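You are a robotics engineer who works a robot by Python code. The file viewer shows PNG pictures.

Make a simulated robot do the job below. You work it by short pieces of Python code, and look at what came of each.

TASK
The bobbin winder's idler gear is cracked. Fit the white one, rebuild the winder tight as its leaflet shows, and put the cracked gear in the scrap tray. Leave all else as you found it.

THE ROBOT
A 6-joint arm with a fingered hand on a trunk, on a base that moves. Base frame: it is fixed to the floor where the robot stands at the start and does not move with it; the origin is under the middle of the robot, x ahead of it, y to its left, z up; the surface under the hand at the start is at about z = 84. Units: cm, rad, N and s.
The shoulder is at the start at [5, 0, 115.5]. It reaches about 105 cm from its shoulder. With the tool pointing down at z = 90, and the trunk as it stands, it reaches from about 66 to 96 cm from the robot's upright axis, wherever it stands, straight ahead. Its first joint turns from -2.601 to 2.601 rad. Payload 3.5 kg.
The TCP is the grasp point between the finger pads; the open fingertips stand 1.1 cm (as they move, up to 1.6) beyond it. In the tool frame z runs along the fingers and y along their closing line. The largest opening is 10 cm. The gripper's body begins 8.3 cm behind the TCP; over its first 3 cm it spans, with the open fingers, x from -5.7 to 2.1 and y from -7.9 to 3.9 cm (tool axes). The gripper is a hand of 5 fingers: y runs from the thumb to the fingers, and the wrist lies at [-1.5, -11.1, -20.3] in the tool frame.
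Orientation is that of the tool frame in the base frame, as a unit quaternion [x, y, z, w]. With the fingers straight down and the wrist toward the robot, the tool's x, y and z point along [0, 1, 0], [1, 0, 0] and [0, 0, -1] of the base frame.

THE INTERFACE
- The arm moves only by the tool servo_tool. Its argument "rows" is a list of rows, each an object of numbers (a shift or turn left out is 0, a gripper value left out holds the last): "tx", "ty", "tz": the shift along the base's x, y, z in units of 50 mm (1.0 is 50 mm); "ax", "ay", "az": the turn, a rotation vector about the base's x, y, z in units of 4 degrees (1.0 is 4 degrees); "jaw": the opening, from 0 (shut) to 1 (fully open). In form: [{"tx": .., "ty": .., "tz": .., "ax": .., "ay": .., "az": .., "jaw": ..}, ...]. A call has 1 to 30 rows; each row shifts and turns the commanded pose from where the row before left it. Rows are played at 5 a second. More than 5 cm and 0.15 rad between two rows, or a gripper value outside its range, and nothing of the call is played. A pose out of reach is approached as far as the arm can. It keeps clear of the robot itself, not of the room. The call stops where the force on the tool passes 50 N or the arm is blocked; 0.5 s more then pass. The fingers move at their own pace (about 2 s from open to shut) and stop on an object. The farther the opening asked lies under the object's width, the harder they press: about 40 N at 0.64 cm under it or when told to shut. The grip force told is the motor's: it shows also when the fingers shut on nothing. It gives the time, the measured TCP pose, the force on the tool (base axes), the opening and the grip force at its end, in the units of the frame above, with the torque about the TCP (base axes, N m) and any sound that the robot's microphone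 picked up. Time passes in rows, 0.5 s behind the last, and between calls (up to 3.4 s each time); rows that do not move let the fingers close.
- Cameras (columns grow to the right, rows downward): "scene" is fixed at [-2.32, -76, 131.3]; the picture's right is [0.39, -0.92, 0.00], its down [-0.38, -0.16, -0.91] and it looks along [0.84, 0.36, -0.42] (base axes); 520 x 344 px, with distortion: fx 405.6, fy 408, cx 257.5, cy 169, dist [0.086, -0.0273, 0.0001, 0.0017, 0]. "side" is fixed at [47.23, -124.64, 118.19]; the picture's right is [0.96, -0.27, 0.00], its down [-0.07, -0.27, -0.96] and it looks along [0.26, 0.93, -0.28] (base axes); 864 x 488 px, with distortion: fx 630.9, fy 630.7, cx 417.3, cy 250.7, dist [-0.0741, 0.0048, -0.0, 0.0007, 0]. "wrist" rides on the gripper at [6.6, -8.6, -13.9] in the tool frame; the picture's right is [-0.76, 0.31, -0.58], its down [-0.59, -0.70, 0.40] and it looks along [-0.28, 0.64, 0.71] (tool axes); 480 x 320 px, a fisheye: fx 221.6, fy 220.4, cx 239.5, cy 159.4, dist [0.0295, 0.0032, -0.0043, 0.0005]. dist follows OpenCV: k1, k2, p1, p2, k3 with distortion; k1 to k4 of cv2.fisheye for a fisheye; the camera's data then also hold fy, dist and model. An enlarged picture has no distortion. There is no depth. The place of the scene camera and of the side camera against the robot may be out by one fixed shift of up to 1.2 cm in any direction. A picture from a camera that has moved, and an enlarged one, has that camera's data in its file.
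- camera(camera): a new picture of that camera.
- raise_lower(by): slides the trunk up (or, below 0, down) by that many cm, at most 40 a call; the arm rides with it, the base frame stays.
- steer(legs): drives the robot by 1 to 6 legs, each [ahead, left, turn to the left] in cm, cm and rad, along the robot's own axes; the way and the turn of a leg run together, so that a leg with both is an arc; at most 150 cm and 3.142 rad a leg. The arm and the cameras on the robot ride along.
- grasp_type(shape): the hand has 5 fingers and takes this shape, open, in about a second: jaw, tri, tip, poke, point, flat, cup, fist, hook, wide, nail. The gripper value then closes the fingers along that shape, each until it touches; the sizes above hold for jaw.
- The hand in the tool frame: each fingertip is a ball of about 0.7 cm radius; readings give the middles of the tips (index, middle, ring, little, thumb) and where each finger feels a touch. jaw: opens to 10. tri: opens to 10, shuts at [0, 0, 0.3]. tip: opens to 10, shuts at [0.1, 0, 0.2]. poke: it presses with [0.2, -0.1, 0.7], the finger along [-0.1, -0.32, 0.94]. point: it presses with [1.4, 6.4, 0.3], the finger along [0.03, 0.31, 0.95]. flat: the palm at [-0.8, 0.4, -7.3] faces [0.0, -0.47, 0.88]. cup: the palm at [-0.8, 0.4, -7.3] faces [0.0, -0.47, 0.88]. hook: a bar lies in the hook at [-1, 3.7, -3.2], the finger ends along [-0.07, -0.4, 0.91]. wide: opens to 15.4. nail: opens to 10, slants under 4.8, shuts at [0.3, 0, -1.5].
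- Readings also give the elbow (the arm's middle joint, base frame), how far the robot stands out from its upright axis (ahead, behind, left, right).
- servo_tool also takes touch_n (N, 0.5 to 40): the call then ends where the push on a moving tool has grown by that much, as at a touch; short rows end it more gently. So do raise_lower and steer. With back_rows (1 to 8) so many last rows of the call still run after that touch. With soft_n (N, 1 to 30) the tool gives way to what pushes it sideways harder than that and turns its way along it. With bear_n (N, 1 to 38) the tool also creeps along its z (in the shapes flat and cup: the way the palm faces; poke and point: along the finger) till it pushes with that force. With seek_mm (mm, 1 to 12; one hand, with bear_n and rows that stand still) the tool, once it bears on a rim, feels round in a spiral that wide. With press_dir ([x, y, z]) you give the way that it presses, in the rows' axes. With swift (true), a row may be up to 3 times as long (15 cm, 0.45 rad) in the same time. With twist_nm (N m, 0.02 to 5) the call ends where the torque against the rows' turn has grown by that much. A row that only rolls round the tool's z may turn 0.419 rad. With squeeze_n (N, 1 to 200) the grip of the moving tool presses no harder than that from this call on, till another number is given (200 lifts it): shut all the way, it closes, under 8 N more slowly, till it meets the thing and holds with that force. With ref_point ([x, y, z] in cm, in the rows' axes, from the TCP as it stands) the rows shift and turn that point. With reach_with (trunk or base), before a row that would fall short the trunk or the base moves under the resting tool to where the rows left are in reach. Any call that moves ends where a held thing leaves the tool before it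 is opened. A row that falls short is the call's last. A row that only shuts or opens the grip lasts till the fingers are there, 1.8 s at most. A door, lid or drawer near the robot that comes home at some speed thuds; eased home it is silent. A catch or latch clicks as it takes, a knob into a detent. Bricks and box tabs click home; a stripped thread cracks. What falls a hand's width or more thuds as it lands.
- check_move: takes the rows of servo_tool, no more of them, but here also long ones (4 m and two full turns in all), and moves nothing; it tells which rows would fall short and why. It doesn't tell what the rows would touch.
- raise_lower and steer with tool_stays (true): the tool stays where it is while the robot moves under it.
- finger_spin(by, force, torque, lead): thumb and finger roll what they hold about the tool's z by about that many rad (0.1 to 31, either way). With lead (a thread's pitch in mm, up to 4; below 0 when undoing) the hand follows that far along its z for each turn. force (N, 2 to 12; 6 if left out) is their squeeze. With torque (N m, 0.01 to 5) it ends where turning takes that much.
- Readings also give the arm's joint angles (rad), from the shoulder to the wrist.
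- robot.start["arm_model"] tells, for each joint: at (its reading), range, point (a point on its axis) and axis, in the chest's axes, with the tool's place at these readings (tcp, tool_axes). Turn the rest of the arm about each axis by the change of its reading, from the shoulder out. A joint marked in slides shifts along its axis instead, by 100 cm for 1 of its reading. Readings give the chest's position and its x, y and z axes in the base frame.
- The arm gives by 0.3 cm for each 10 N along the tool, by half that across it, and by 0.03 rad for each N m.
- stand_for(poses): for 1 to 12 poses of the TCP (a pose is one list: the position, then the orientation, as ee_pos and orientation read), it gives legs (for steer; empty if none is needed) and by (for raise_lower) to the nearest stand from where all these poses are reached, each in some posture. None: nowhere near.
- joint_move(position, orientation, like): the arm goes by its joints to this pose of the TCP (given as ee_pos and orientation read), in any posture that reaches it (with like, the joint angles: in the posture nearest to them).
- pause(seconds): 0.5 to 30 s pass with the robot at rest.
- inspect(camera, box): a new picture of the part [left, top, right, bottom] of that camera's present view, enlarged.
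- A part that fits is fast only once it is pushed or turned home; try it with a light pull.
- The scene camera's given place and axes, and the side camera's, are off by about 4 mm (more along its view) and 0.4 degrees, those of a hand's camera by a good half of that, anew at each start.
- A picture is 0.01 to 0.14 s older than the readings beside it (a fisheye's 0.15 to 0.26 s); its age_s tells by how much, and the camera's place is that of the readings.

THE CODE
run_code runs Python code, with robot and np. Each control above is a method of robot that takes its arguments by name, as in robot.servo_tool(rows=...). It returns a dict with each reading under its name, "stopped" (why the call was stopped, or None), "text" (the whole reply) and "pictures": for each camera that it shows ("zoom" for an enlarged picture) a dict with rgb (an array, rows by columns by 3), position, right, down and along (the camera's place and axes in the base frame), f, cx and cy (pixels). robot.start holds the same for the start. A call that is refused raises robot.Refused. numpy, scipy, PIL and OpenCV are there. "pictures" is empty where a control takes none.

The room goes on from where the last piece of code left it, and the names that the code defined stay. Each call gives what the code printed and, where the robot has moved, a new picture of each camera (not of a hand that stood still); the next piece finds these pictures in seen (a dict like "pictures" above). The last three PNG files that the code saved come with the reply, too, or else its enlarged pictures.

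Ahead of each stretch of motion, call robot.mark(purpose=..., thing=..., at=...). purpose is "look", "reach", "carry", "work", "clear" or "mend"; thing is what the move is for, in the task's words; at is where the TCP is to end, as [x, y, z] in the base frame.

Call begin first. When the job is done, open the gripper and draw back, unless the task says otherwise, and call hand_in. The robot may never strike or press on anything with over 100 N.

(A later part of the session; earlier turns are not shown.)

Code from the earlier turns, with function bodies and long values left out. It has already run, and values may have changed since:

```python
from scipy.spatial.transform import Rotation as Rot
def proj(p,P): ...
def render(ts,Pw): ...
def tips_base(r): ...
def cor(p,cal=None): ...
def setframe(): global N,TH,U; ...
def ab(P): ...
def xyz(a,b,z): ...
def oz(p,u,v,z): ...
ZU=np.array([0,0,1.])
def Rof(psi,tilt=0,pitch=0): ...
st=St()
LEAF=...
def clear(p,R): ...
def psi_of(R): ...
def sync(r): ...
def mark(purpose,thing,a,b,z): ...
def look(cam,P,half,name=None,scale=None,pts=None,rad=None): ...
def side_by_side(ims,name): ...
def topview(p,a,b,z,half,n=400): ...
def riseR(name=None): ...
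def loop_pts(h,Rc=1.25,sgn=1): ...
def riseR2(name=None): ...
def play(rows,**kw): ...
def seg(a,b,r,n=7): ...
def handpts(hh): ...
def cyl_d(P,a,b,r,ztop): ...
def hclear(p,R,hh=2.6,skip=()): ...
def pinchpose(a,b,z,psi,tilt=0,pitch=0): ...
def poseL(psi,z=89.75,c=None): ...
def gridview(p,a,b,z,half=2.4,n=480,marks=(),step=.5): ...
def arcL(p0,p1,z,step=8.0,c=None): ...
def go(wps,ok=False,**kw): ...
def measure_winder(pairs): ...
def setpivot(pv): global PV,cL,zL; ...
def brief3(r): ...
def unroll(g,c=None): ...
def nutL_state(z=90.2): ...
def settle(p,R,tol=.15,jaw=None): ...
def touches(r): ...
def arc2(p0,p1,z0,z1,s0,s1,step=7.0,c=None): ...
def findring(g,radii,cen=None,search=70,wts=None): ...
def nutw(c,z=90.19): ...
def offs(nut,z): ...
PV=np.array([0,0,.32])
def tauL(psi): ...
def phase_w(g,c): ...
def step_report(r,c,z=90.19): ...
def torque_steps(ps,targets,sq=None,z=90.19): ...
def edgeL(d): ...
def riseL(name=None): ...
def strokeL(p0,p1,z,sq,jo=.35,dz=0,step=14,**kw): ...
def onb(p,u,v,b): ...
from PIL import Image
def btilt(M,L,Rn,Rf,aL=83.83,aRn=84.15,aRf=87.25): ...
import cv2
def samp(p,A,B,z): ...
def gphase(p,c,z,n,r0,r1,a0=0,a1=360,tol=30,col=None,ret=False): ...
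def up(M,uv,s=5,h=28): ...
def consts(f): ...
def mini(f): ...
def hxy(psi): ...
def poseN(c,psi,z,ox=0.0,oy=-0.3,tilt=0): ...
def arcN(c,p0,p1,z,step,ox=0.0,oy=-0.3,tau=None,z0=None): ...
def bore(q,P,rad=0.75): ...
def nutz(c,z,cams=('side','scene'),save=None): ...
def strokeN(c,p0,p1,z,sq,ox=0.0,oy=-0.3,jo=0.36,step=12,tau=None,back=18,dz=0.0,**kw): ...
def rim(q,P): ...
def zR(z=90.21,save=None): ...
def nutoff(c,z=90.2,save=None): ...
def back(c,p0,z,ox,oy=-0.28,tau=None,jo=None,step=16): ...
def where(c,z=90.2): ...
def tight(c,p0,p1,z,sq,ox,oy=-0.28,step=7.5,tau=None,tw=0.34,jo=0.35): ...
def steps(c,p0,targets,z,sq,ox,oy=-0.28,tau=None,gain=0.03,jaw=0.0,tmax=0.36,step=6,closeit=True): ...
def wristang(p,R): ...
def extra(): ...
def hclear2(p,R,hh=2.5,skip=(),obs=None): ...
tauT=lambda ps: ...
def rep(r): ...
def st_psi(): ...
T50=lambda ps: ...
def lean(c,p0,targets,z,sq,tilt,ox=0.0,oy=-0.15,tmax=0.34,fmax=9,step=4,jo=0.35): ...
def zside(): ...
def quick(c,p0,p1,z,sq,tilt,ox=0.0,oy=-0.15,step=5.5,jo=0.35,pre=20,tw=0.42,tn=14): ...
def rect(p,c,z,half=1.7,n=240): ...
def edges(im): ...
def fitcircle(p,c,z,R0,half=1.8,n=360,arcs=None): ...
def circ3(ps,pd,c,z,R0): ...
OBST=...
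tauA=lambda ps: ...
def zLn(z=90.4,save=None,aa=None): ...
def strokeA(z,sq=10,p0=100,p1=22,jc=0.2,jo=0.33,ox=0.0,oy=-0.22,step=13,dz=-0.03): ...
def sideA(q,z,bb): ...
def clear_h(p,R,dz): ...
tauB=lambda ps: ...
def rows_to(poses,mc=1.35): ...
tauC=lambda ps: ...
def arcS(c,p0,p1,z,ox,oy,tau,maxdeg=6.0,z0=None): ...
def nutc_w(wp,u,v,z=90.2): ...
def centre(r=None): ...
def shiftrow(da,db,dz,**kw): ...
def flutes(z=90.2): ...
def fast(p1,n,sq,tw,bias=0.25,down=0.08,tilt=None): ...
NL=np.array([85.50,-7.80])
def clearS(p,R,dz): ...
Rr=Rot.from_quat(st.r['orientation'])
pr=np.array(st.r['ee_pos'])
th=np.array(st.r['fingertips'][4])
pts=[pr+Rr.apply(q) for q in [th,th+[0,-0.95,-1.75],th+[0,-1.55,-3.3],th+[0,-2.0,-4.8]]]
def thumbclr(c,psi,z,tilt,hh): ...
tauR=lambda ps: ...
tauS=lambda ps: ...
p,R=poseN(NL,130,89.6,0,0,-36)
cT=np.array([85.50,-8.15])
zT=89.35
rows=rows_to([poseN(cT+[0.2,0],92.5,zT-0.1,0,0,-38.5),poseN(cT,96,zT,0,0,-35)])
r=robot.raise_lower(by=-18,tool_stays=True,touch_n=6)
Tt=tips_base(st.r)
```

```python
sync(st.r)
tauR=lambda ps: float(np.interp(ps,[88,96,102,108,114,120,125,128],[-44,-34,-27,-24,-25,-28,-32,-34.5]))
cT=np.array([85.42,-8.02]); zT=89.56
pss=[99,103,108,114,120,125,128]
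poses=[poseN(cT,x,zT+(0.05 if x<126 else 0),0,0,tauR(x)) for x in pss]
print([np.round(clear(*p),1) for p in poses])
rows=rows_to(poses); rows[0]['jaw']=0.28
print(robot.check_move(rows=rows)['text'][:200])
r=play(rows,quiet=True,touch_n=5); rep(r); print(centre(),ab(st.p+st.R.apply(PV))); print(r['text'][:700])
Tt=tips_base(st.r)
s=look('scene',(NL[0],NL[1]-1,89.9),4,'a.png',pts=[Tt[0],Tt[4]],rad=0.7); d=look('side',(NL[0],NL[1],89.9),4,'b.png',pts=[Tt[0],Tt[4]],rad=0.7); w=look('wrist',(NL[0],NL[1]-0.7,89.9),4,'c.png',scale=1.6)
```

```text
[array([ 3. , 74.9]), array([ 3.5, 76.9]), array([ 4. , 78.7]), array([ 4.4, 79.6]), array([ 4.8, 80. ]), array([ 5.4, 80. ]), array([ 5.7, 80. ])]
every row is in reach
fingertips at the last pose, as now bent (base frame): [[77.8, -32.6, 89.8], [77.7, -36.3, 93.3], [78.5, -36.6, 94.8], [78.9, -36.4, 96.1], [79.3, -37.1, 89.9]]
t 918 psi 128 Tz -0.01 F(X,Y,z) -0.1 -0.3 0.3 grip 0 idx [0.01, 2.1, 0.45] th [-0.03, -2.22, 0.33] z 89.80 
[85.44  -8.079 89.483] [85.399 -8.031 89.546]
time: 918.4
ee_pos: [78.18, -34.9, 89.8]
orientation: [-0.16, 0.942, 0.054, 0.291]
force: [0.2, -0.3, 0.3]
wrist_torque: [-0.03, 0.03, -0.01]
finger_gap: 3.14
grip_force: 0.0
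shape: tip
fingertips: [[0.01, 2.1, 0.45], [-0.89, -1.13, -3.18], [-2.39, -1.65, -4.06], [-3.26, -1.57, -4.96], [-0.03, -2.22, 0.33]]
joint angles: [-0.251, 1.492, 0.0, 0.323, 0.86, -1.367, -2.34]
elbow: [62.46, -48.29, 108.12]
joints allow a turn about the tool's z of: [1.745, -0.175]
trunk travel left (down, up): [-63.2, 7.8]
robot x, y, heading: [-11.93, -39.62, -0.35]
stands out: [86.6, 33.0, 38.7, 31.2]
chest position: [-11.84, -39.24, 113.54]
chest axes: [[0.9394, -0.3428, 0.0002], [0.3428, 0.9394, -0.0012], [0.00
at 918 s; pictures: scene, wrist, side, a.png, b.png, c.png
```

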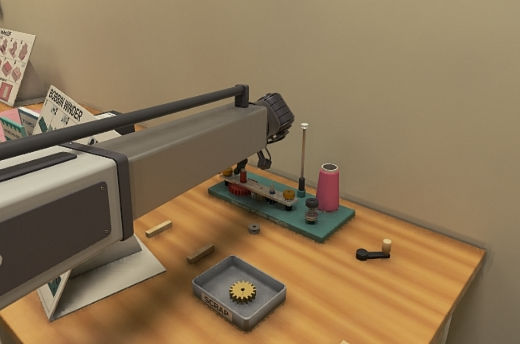

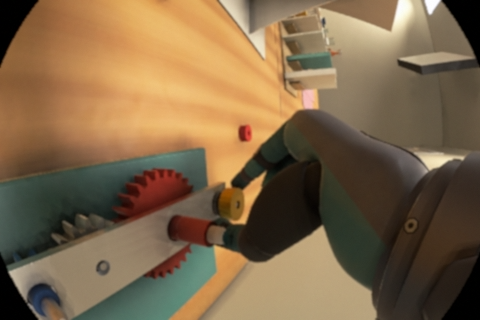

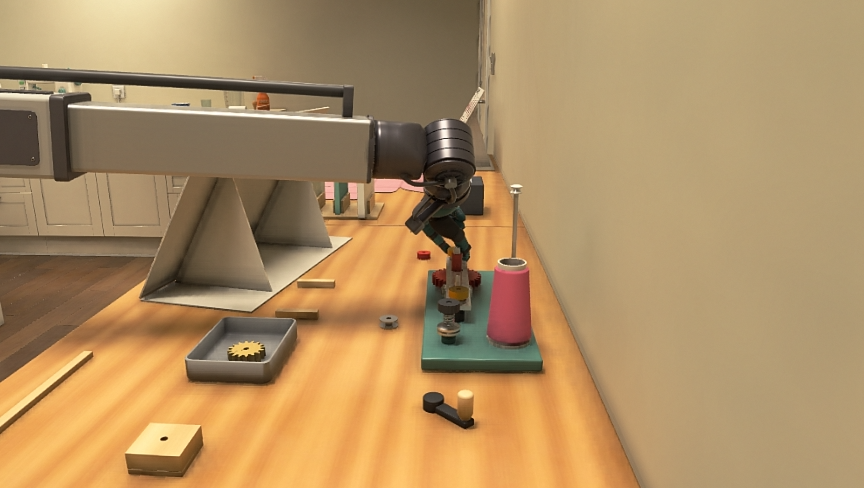

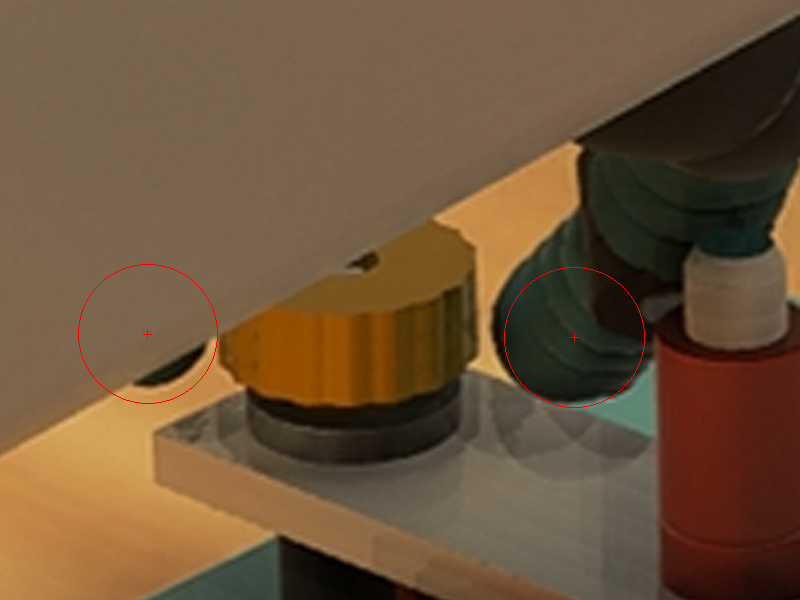

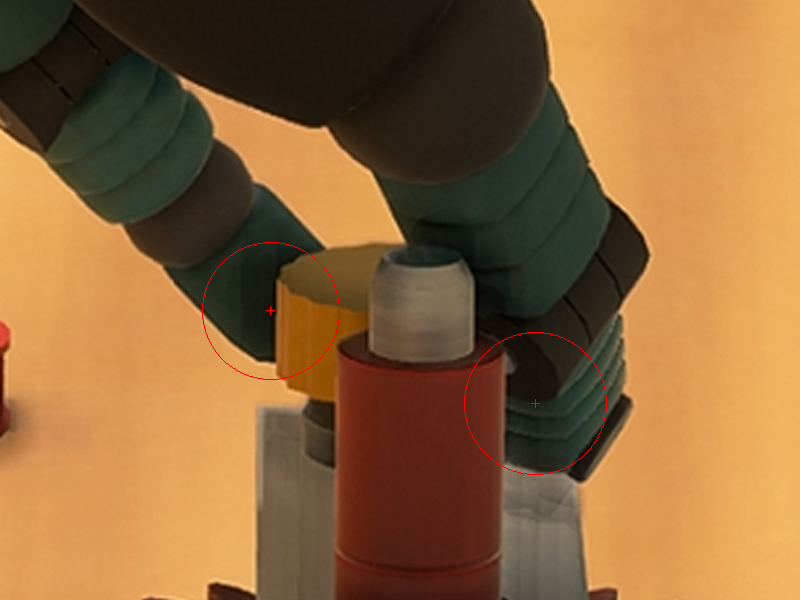

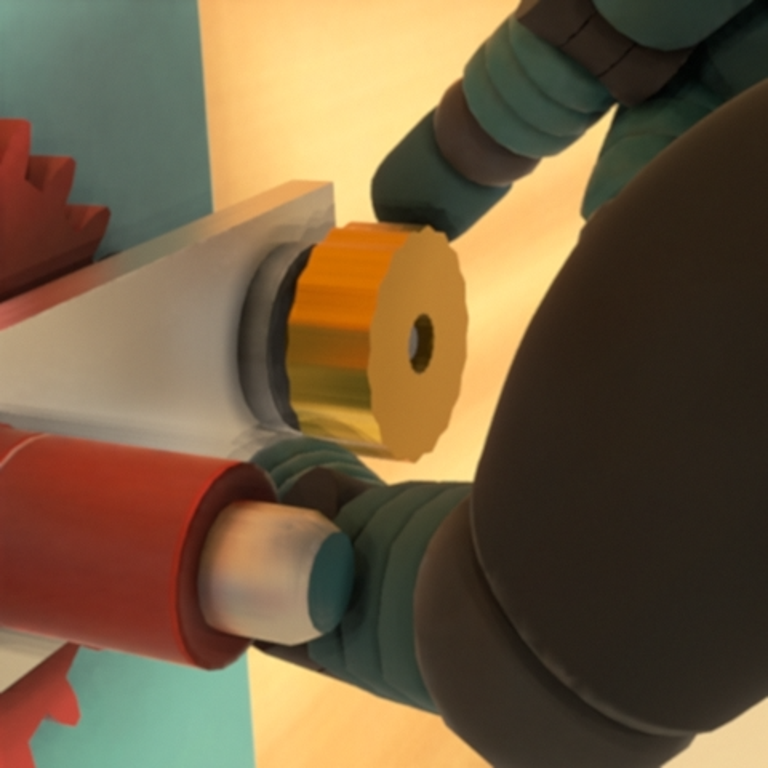

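```python
tauS=lambda ps: float(np.interp(ps,[90,99,108,116,128],[-46,-46,-41,-35.5,-34.5]))
def longstroke(p1=91,sq=32,pre=24,ba=0.24,tw=0.38,tn=11,dz=-0.03,maxdeg=7.2):
    r=play([dict(jaw=0.0),dict(tx=0.0)],quiet=True,squeeze_n=pre); f=rep(r); print('  c',centre())
    if np.hypot(f[0],f[1])<6:
        p0=psi_of(st.R); c0=ab(st.p+st.R.apply(PV))
        ps=np.linspace(p0,p1,200); Rs=[Rof(x,tauS(x)) for x in ps]
        s_=np.r_[0,np.cumsum([np.degrees((Rs[i+1]*Rs[i].inv()).magnitude()) for i in range(199)])]
        n=int(np.ceil(s_[-1]/maxdeg)); fs=np.linspace(0,1,n+1)[1:]; pp=np.interp(fs*s_[-1],s_,ps)
        poses=[pinchpose(c0[0]+ba*min(1,f_/0.45),c0[1],c0[2]+dz*f_,x,tauS(x)) for f_,x in zip(fs,pp)]
        r=play(rows_to(poses,0.85),quiet=True,twist_nm=tw,touch_n=tn,squeeze_n=sq); rep(r); print('  c',centre())
    r2=play([dict(jaw=0.29)],quiet=True); rep(r2); print('  c',centre(),ab(st.p+st.R.apply(PV)))
    return r
def wtop(wp):
    P=xyz(NL[0],NL[1],90.2); u,v=proj(cor(wp),P)[:2]; im=np.asarray(wp['rgb']).astype(float).sum(-1); k=wp['f']/np.linalg.norm(P-np.array(wp['position']))
    h=int(0.62*k); sub=cv2.GaussianBlur(im,(0,0),0.08*k)[int(v)-h:int(v)+h,int(u)-h:int(u)+h]; m=sub<sub.min()+0.45*(np.median(sub)-sub.min()); ys,xs=np.nonzero(m)
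    c=oz(wp,xs.mean()+int(u)-h,ys.mean()+int(v)-h,90.2)[:2]
    return c,topview(wp,c[0],c[1],90.2,1.7,500)
mark('work','brass thumb nut (left)',NL[0],NL[1],89.8)
w_before=w
r=longstroke()
w_now=look('wrist',(NL[0],NL[1],89.9),3.5,scale=1.6)
side_by_side([wtop(w_before)[1],wtop(w_now)[1]],'c.png')
look('scene',(NL[0],NL[1]-1,89.9),4,'a.png'); look('side',(NL[0],NL[1],89.9),4,'b.png');
```

```text
t 920 psi 128 Tz 0.07 F(X,Y,z) -0.2 -0.9 -0.7 grip 24 idx [0.13, 1.55, 0.36] th [0.0, -1.63, 0.27] z 89.92 
  c [85.577 -8.029 89.623]
t 922 psi 91 Tz 0.18 F(X,Y,z) 3.8 -2.7 -1.1 grip 32 idx [0.19, 1.67, 0.36] th [0.0, -1.63, 0.27] z 89.94 
  c [85.498 -8.045 89.653]
t 924 psi 91 Tz 0.00 F(X,Y,z) 0.9 0.4 -1.4 grip 0 idx [0.11, 2.38, 0.39] th [-0.07, -2.16, 0.14] z 89.90 
  c [85.528 -8.003 89.703] [85.66  -8.027 89.538]
at 924 s; pictures: scene, wrist, side, c.png, a.png, b.png
```

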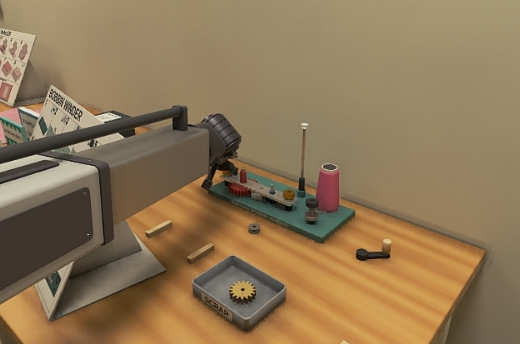

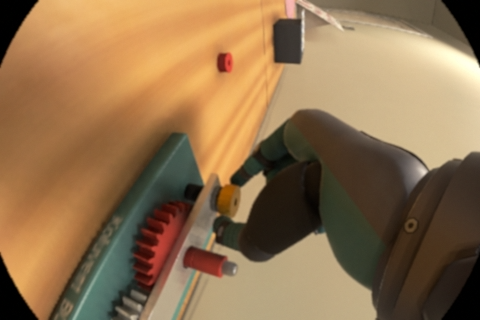

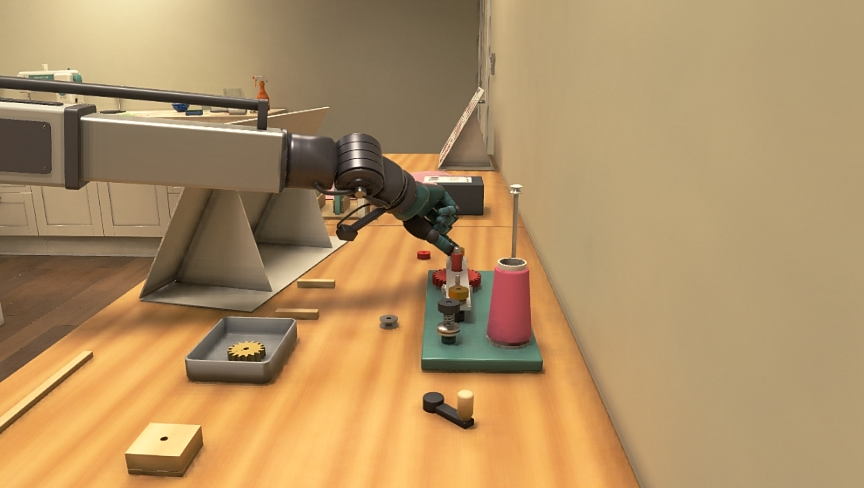

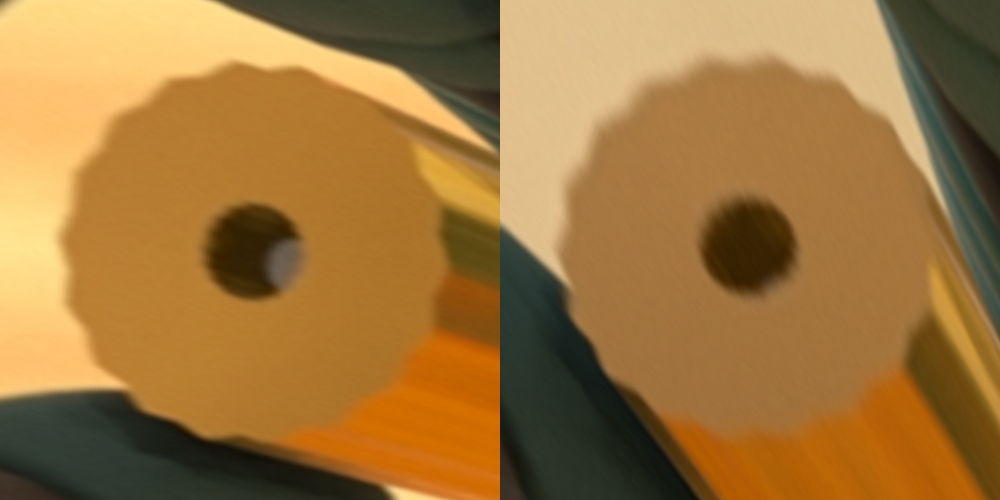

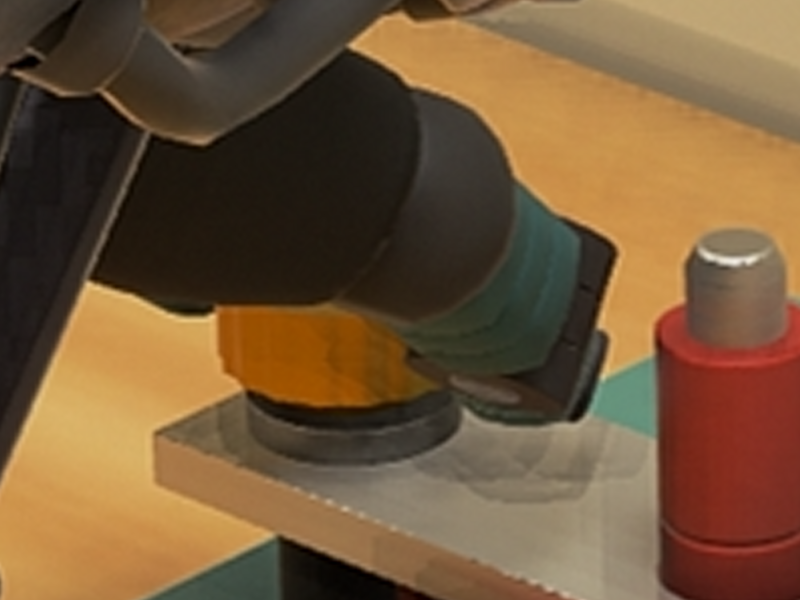

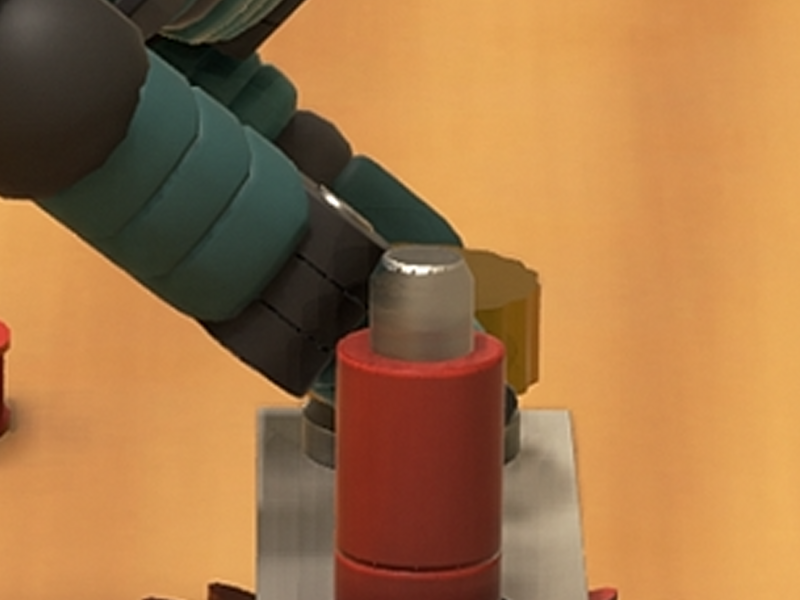

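```python
def ret(c=(85.38,-8.02),z=89.52,end=128):
    pss=[94,97,100.5,105,111,118,124,end]; tl=[-40,-34,-29,-25.5,-24.5,-27,-31,-34.5]
    rows=rows_to([poseN(np.array(c),x,z+(0.08 if x<122 else 0),0,0,t) for x,t in zip(pss,tl)]); 
    r=play(rows,quiet=True,touch_n=5); rep(r); print('  c',centre(),ab(st.p+st.R.apply(PV)))
    return r
def sidestrip(q,z0=89.0,z1=90.35,R=1.27,a0=150,a1=290):
    th=np.radians(np.arange(a0,a1,0.2)); zz=np.linspace(z1,z0,150); TH_,Z_=np.meshgrid(th,zz)
    P=(NL[0]+R*np.cos(TH_))[...,None]*N+(NL[1]+R*np.sin(TH_))[...,None]*U+Z_[...,None]*ZU
    return np.asarray(render([cor(q)],P))
S_hist=[s]; W_hist=[w_before]
r=ret()
S_hist.append(look('scene',(NL[0],NL[1]-1,89.9),4)); W_hist.append(look('wrist',(NL[0],NL[1]-0.7,89.9),4,scale=1.6))
Image.fromarray(np.vstack([sidestrip(q) for q in S_hist]).astype(np.uint8)).save('a.png')
side_by_side([wtop(q)[1] for q in W_hist],'c.png'); side_by_side([q['rgb'][150:500,130:560] for q in S_hist],'b.png')
for q in W_hist:
    c_=wtop(q)[0]; print(c_,gphase(q,c_,90.2,18,1.22,1.30,-20,150,tol=16))
```

```text
t 926 psi 128 Tz -0.02 F(X,Y,z) -0.0 0.1 0.8 grip 0 idx [-0.03, 2.22, 0.4] th [0.04, -2.17, 0.26] z 90.05 
  c [85.496 -7.961 89.776] [85.399 -8.031 89.496]
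[85.286 -8.317] (5.59, 0.102)
[85.424 -8.269] (-7.99, 0.069)
at 926 s; pictures: scene, wrist, side, a.png, c.png, b.png
```

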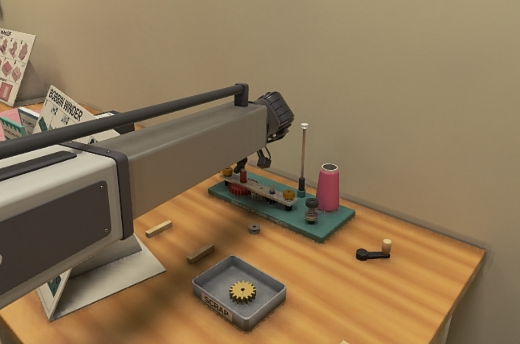

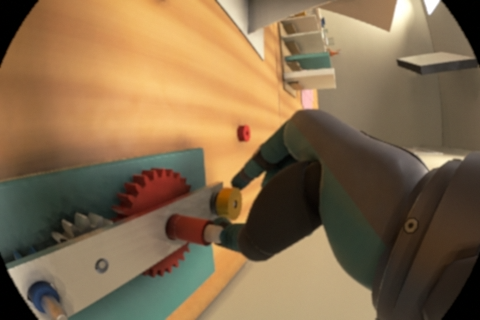

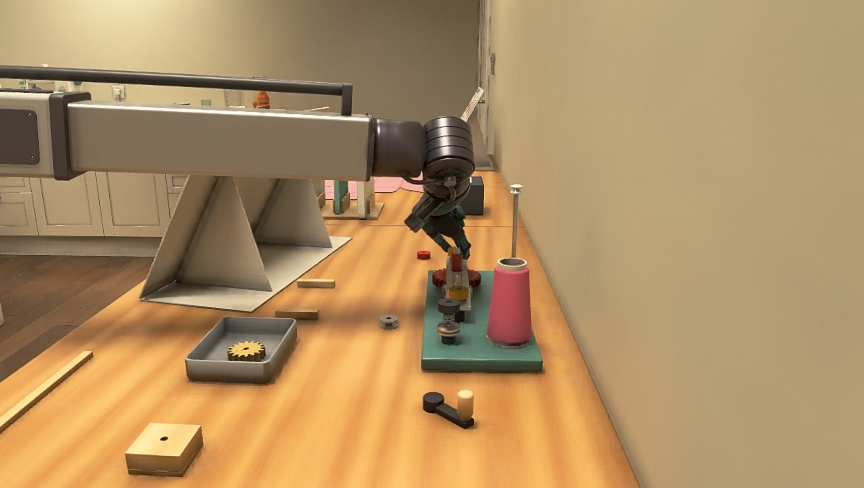

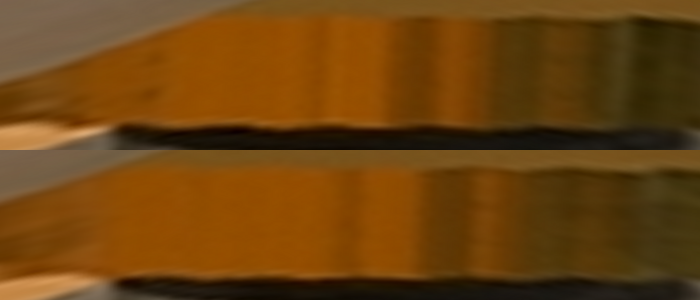

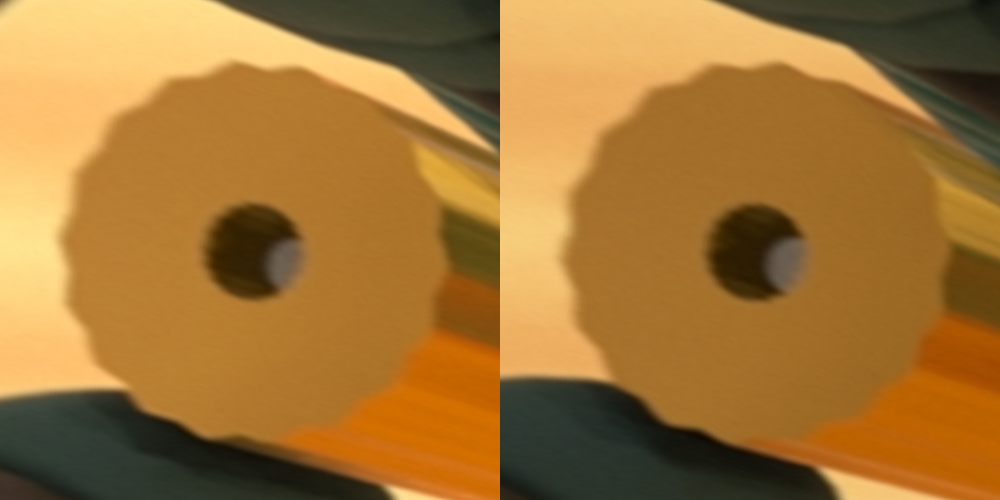

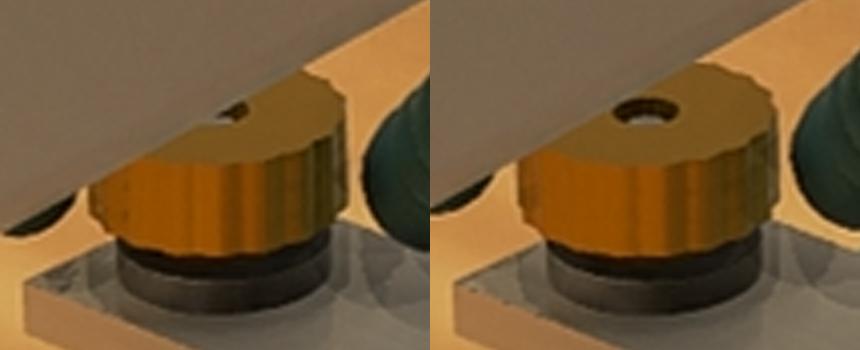

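```python
def longstroke(p1=91,sq=33,pre=28,ba=0.2,tw=0.38,dz=-0.03,n=4,fix=(0,0,0),jo=0.29):
    rows=([shiftrow(*fix)] if any(fix) else [])+[dict(jaw=0.0),dict(tx=0.0)]
    r=play(rows,quiet=True,squeeze_n=pre); f=rep(r); print('  c',centre())
    if np.hypot(f[0],f[1])<6:
        p0=psi_of(st.R); c0=ab(st.p+st.R.apply(PV))
        ps=np.linspace(p0,p1,200); Rs=[Rof(x,tauS(x)) for x in ps]
        s_=np.r_[0,np.cumsum([np.degrees((Rs[i+1]*Rs[i].inv()).magnitude()) for i in range(199)])]
        fs=np.linspace(0,1,n+1)[1:]; pp=np.interp(fs*s_[-1],s_,ps)
        poses=[pinchpose(c0[0]+ba*min(1,f_/0.45),c0[1],c0[2]+dz*f_,x,tauS(x)) for f_,x in zip(fs,pp)]
        r=play(rows_to(poses,0.85),quiet=True,twist_nm=tw,swift=True,squeeze_n=sq); rep(r); print('  c',centre())
    r2=play([dict(jaw=jo)],quiet=True); rep(r2); print('  c',centre(),ab(st.p+st.R.apply(PV)))
    return r
def phase_now():
    q=look('wrist',(NL[0],NL[1]-0.7,89.9),4,scale=1.6); W_hist.append(q); c_,g=wtop(q)
    return gphase(q,c_,90.2,18,1.22,1.30,-20,150,tol=16)
r=longstroke(fix=(-0.03,-0.03,-0.3))
print(phase_now())
look('scene',(NL[0],NL[1]-1,89.9),4,'a.png'); look('side',(NL[0],NL[1],89.9),4,'b.png'); side_by_side([wtop(q)[1] for q in W_hist[-2:]],'c.png')
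```

```text
t 928 psi 128 Tz 0.08 F(X,Y,z) 7.8 -0.0 0.5 grip 28 idx [0.16, 1.1, 0.28] th [0.15, -1.13, 0.12] z 89.67 
  c [84.957 -8.442 89.417]
t 931 psi 128 Tz -0.02 F(X,Y,z) 0.5 1.7 1.1 grip 0 idx [0.06, 2.15, 0.43] th [-0.06, -2.6, 0.3] z 89.69 
  c [85.149 -8.267 89.389] [85.352 -8.047 89.196]
(-6.37, 0.097)
at 931 s; pictures: scene, wrist, side, a.png, b.png, c.png
```

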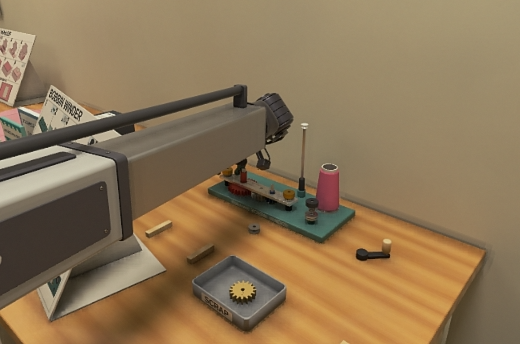

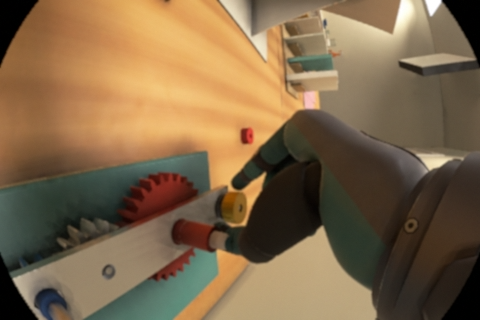

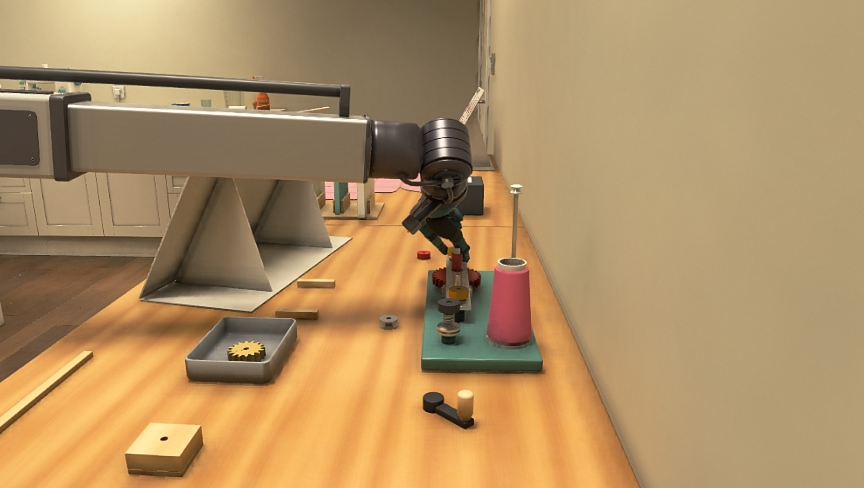

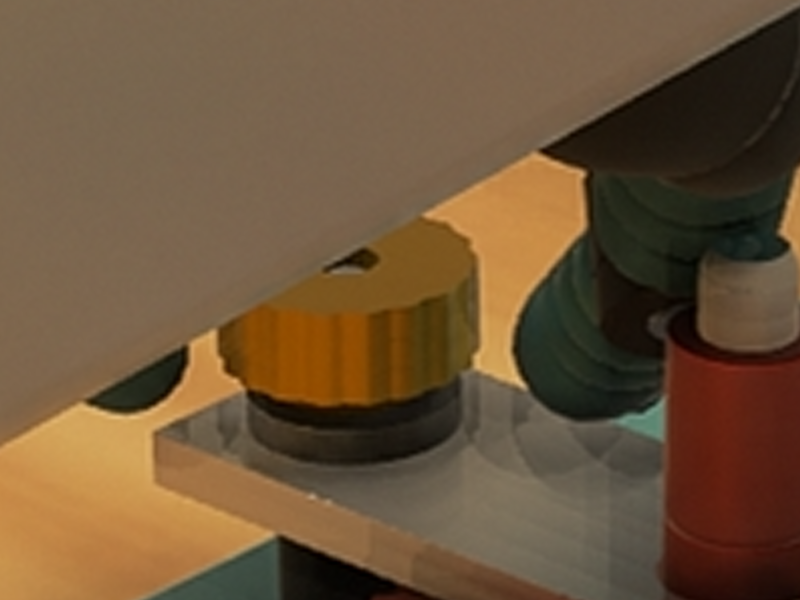

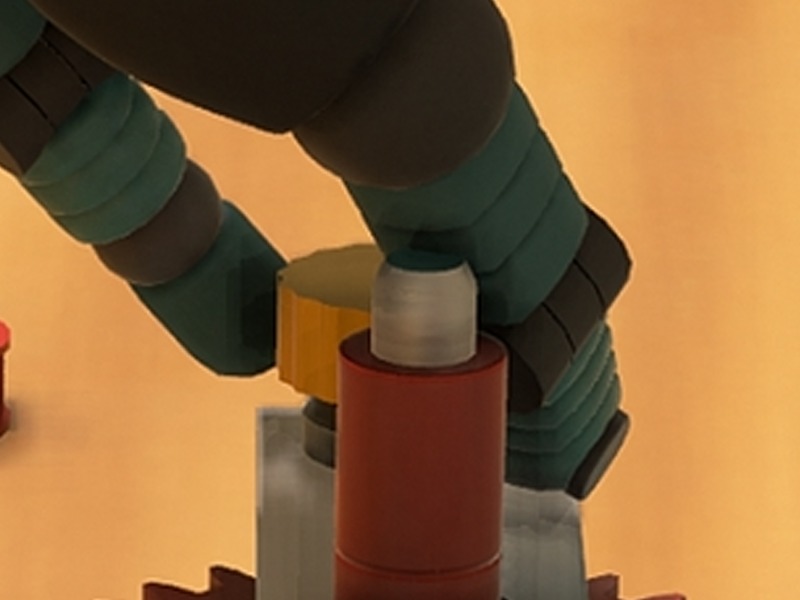

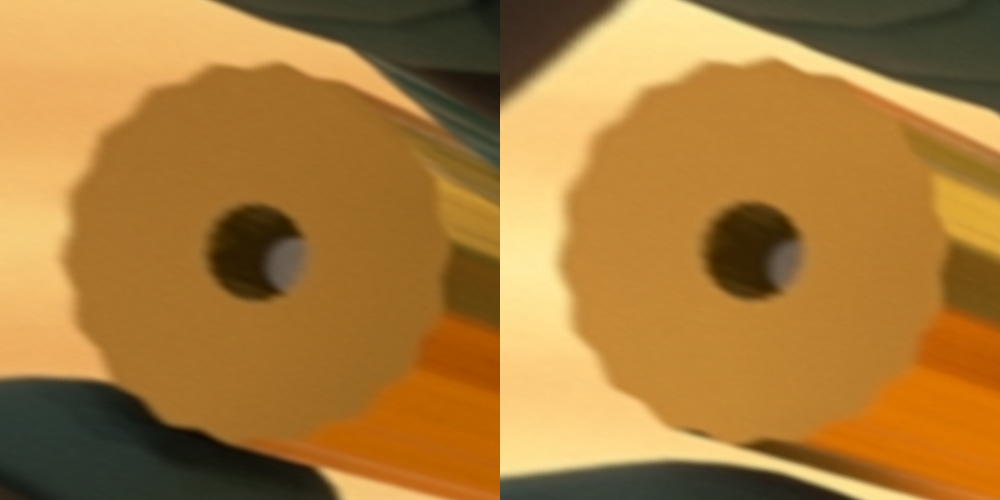

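```python
D_ref=d
def nutray_tool(wp):
    P=xyz(NL[0],NL[1],90.2); c_,_=wtop(wp); Pw=xyz(c_[0],c_[1],90.2); v=Pw-np.array(wp['position']); v/=np.linalg.norm(v)
    return np.array([v@np.array(wp['right']),v@np.array(wp['down']),v@np.array(wp['along'])])
W_ref=W_hist[0]; ray_ref=nutray_tool(W_ref)
def offset128():
    """hand shift (a,b,z) from the good start, by side camera (index) and hand camera (nut)"""
    q=look('side',(NL[0],NL[1],89.9),4); wq=look('wrist',(NL[0],NL[1]-0.7,89.9),4,scale=1.6)
    A=np.asarray(q['rgb']).astype(np.float32); Tm=np.asarray(D_ref['rgb']).astype(np.float32)[110:300,90:250]
    res=cv2.matchTemplate(A[40:380,20:330],Tm,cv2.TM_CCOEFF_NORMED); y,x=np.unravel_index(res.argmax(),res.shape); du=x+20-90; dv=y+40-110
    Pi=xyz(84,-6.5,90.6); k=q['f']/((Pi-q['position'])@q['along'])
    M=np.array([N,U,ZU]).T; rows=[];rhs=[]
    for j,(dd) in enumerate((du,dv)):
        J=[(np.array(proj(cor(q),Pi+0.1*M[:,i])[:2])-np.array(proj(cor(q),Pi)[:2]))[j]/0.1/k for i in range(3)]; rows.append(J); rhs.append(dd/k)
    Cw=np.array([wq['right'],wq['down'],wq['along']]); dist=np.linalg.norm(xyz(NL[0],NL[1],90.2)-np.array(wq['position']))
    v0=Cw.T@ray_ref; v1=Cw.T@nutray_tool(wq); e1=np.cross(v0,ZU); e1/=np.linalg.norm(e1); e2=np.cross(v0,e1)
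    for e in (e1,e2): rows.append(e@M); rhs.append(-dist*(v1-v0)@e)
    x_,res_,_,_=np.linalg.lstsq(np.array(rows),np.array(rhs),rcond=None); X,Y=hxy(128)
    print('  shift ab',np.round(x_,2),'X %.2f Y %.2f'%(x_[:2]@X,x_[:2]@Y),'match %.2f'%res.max(),'resid',np.round(np.sqrt(res_),2))
    return x_
o=offset128()
r=play([shiftrow(0.38,0.10,0.28,jaw=0.27)],quiet=True); rep(r); print(centre())
o=offset128()
look('scene',(NL[0],NL[1]-1,89.9),4,'a.png'); look('side',(NL[0],NL[1],89.9),4,'b.png');
```

```text
shift ab [-0.29 -0.03 -0.22] X 0.25 Y 0.16 match 0.99 resid [0.]
t 931 psi 128 Tz 0.01 F(X,Y,z) 0.2 -0.3 -0.4 grip 0 idx [-0.03, 2.12, 0.37] th [0.24, -2.32, 0.29] z 89.97 
[85.835 -8.149 89.638]
  shift ab [0.39 0.26 0.04] X -0.47 Y -0.04 match 0.98 resid [0.06]
at 931 s; pictures: scene, wrist, side, a.png, b.png
```

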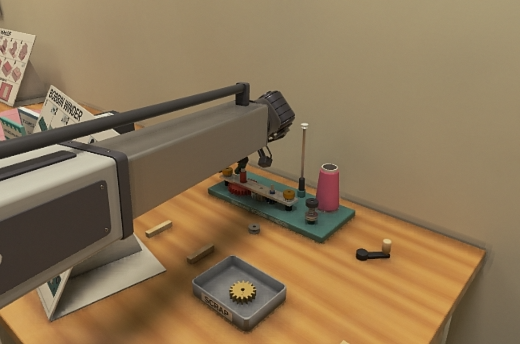

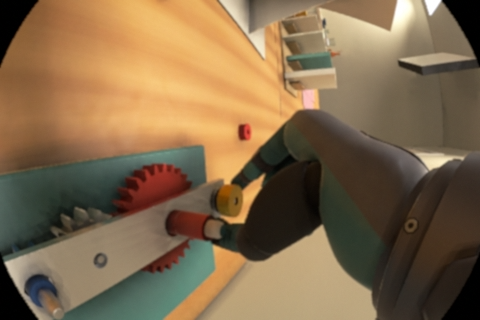

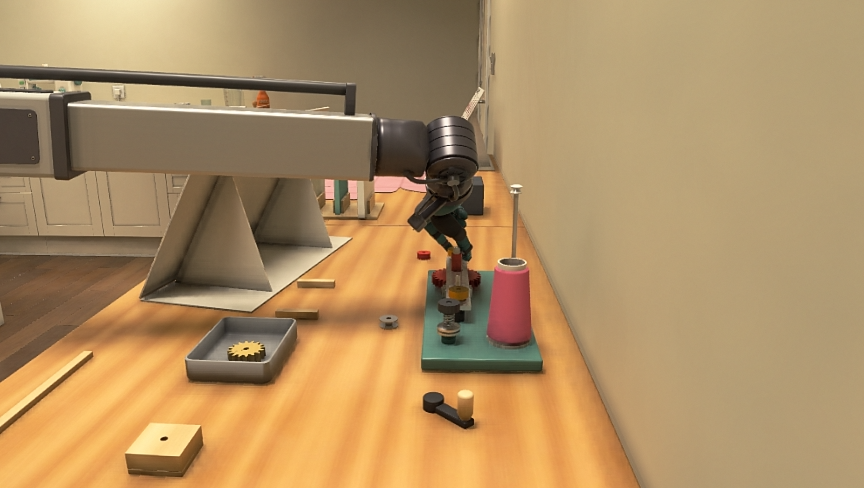

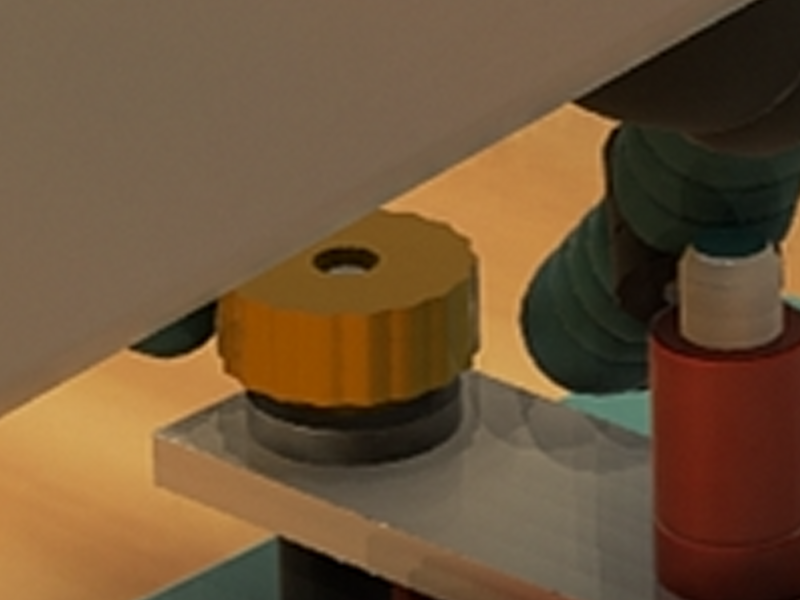

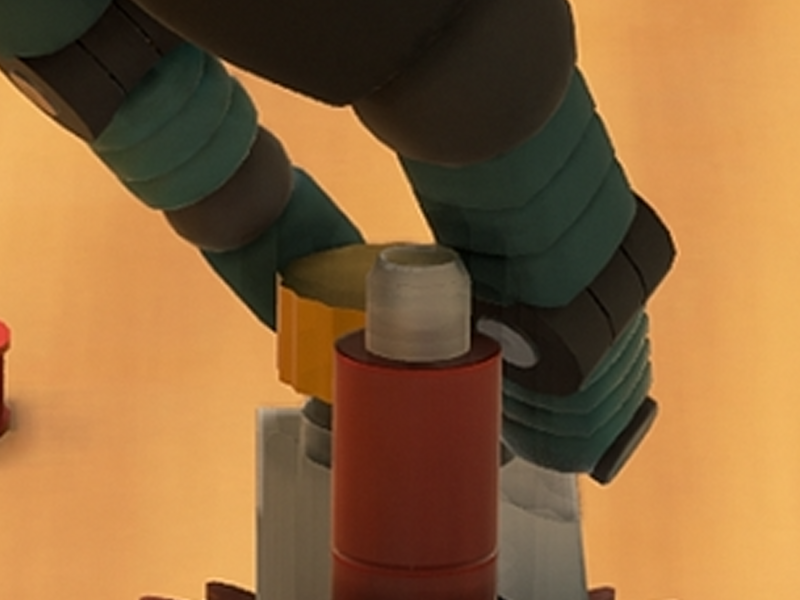

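```python
r=longstroke(fix=(-0.22,-0.15,-0.03),pre=22,sq=33,ba=0.08,n=4)
print(phase_now())
look('scene',(NL[0],NL[1]-1,89.9),4,'a.png'); look('side',(NL[0],NL[1],89.9),4,'b.png'); side_by_side([wtop(q)[1] for q in W_hist[-2:]],'c.png')
```

```text
t 933 psi 128 Tz 0.01 F(X,Y,z) 2.7 1.6 0.2 grip 22 idx [0.12, 1.86, 0.37] th [0.1, -1.54, 0.22] z 90.01 
  c [85.274 -8.139 89.705]
t 934 psi 91 Tz 0.23 F(X,Y,z) 3.9 3.0 -0.3 grip 33 idx [0.15, 1.59, 0.32] th [-0.2, -1.55, 0.25] z 89.85 
  c [85.686 -7.857 89.669]
t 937 psi 91 Tz -0.02 F(X,Y,z) 0.8 0.4 -0.2 grip 0 idx [-0.03, 2.23, 0.36] th [0.04, -2.3, 0.21] z 89.81 
  c [85.688 -7.882 89.608] [85.629 -8.091 89.438]
(6.79, 0.08)
at 937 s; pictures: scene, wrist, side, a.png, b.png, c.png
```

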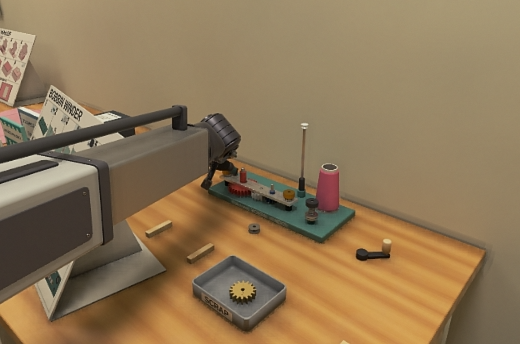

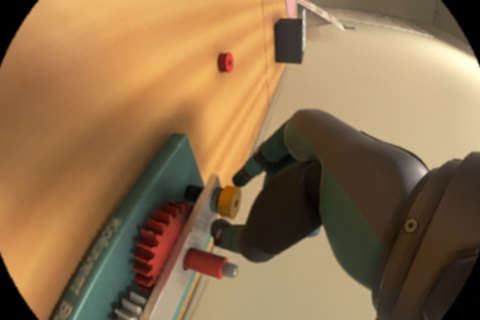

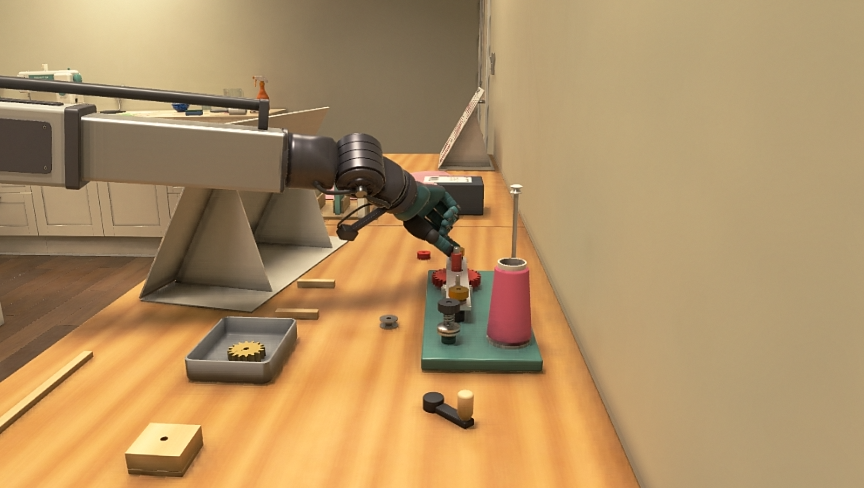

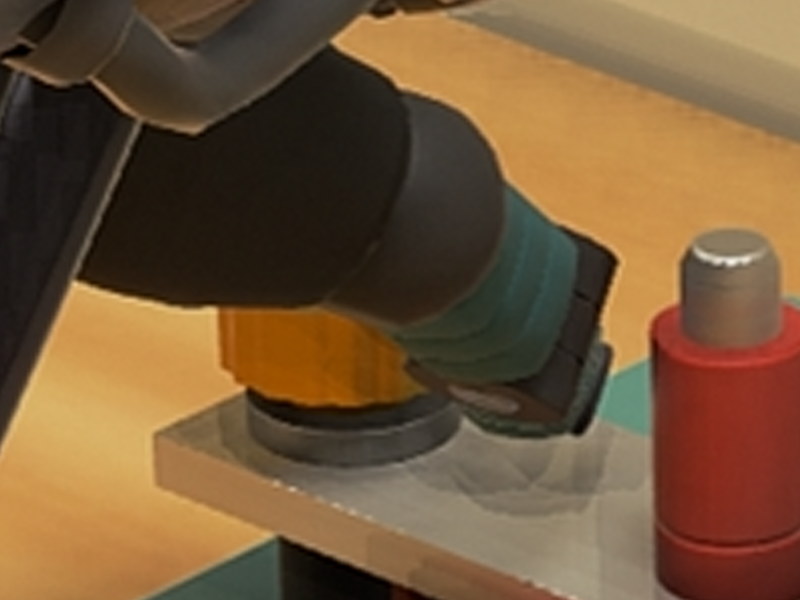

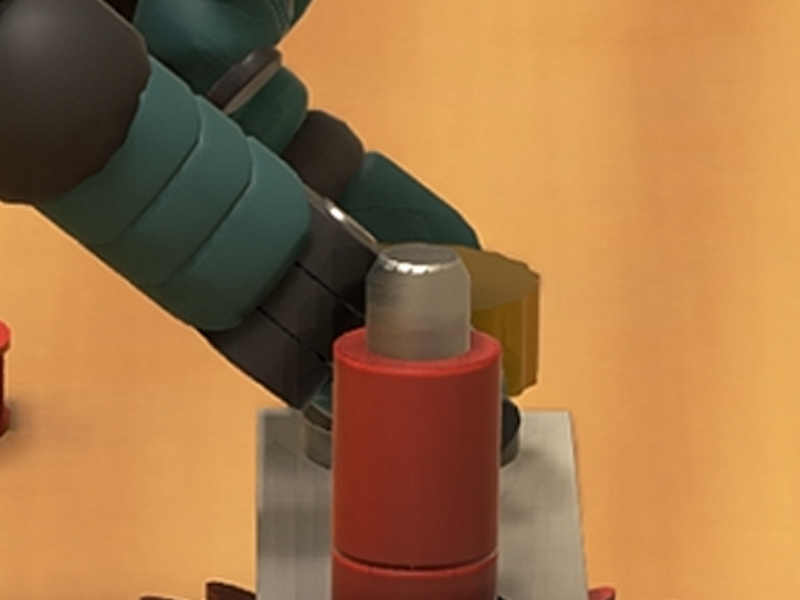

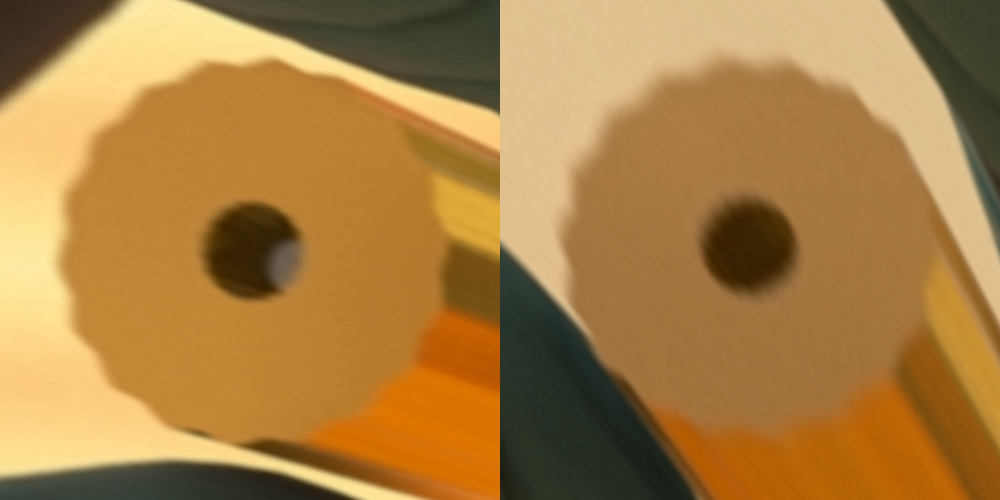

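```python
for ps,t in ((130,-36),(132,-38),(134,-40),(136,-42)):
    print(ps,t,thumbclr(NL,ps,89.65,t,2.15),thumbclr(NL,ps,89.65,t,1.6),np.round(clear(*poseN(NL,ps,89.55,0,0,t)),1))
from scipy.optimize import least_squares
Cref=xyz(85.54,-7.93,89.58); Rref=Rof(128,-34.5); qI=np.array([0,2.8,-1.9]); CAMT=np.array([6.6,-8.6,-13.9])-PV
def pred(Cn,Rn,q):
    uv=np.array(proj(cor(q),Cn+Rn.apply(qI))[:2]); v=Rn.inv().apply(xyz(NL[0],NL[1],90.2)-Cn)-CAMT
    return uv,v/np.linalg.norm(v),np.linalg.norm(v)
Cwt=np.array([[-0.76,0.31,-0.58],[-0.59,-0.70,0.40],[-0.28,0.64,0.71]])
def truec():
    q=look('side',(NL[0],NL[1],89.9),4); wq=look('wrist',(NL[0],NL[1]-0.7,89.9),4,scale=1.6)
    A=np.asarray(q['rgb']).astype(np.float32); Tm=np.asarray(D_ref['rgb']).astype(np.float32)[110:300,90:250]
    res=cv2.matchTemplate(A[40:380,10:330],Tm,cv2.TM_CCOEFF_NORMED); y,x=np.unravel_index(res.argmax(),res.shape); duv=np.array([x+10-90,y+40-110])
    uv0,v0,_=pred(Cref,Rref,q); dv=Cwt.T@(nutray_tool(wq)-ray_ref)
    def f(x_):
        uv,v,dist=pred(xyz(*x_),st.R,q); return np.r_[(uv-uv0-duv)/100,(v-v0-dv)*dist]
    s_=least_squares(f,[85.5,-7.9,89.6]); X,Y=hxy(psi_of(st.R)); e=s_.x[:2]-NL
    print('  true centre',np.round(s_.x,2),'X %.2f Y %.2f'%(e@X,e@Y),'match %.2f resid %.2f'%(res.max(),np.linalg.norm(s_.fun)))
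    return e@X,e@Y,s_.x[2]
def ret(c=(85.52,-7.97),z=89.42):
    pss=[94,97,100.5,105,111,118,124,128.5,132]; tl=[-40,-34,-29,-25.5,-24.5,-27,-31,-34.5,-38]
    rows=rows_to([poseN(np.array(c),x,z+(0.15 if x<126 else 0),0,0,t) for x,t in zip(pss,tl)]); 
    r=play(rows,quiet=True,touch_n=5); rep(r); print('  c',centre(),ab(st.p+st.R.apply(PV)))
    return r
r=ret(); e=truec(); print(phase_now())
look('scene',(NL[0],NL[1]-1,89.9),4,'a.png'); look('side',(NL[0],NL[1],89.9),4,'b.png');
```

```text
130 -36 0.1 0.16 [ 5.9 80.5]
132 -38 0.02 0.07 [ 6.1 80.5]
134 -40 -0.05 -0.02 [ 6.4 80.6]
136 -42 -0.1 -0.1 [ 6.7 80.7]
t 939 psi 132 Tz -0.01 F(X,Y,z) 0.0 -0.5 -1.0 grip 0 idx [0.03, 2.22, 0.3] th [0.04, -2.3, 0.21] z 89.86 
  c [85.66  -8.107 89.637] [85.498 -7.979 89.408]
  true centre [85.82 -7.44 89.52] X -0.48 Y 0.06 match 0.98 resid 0.00
(-9.2, 0.098)
at 939 s; pictures: scene, wrist, side, a.png, b.png
```

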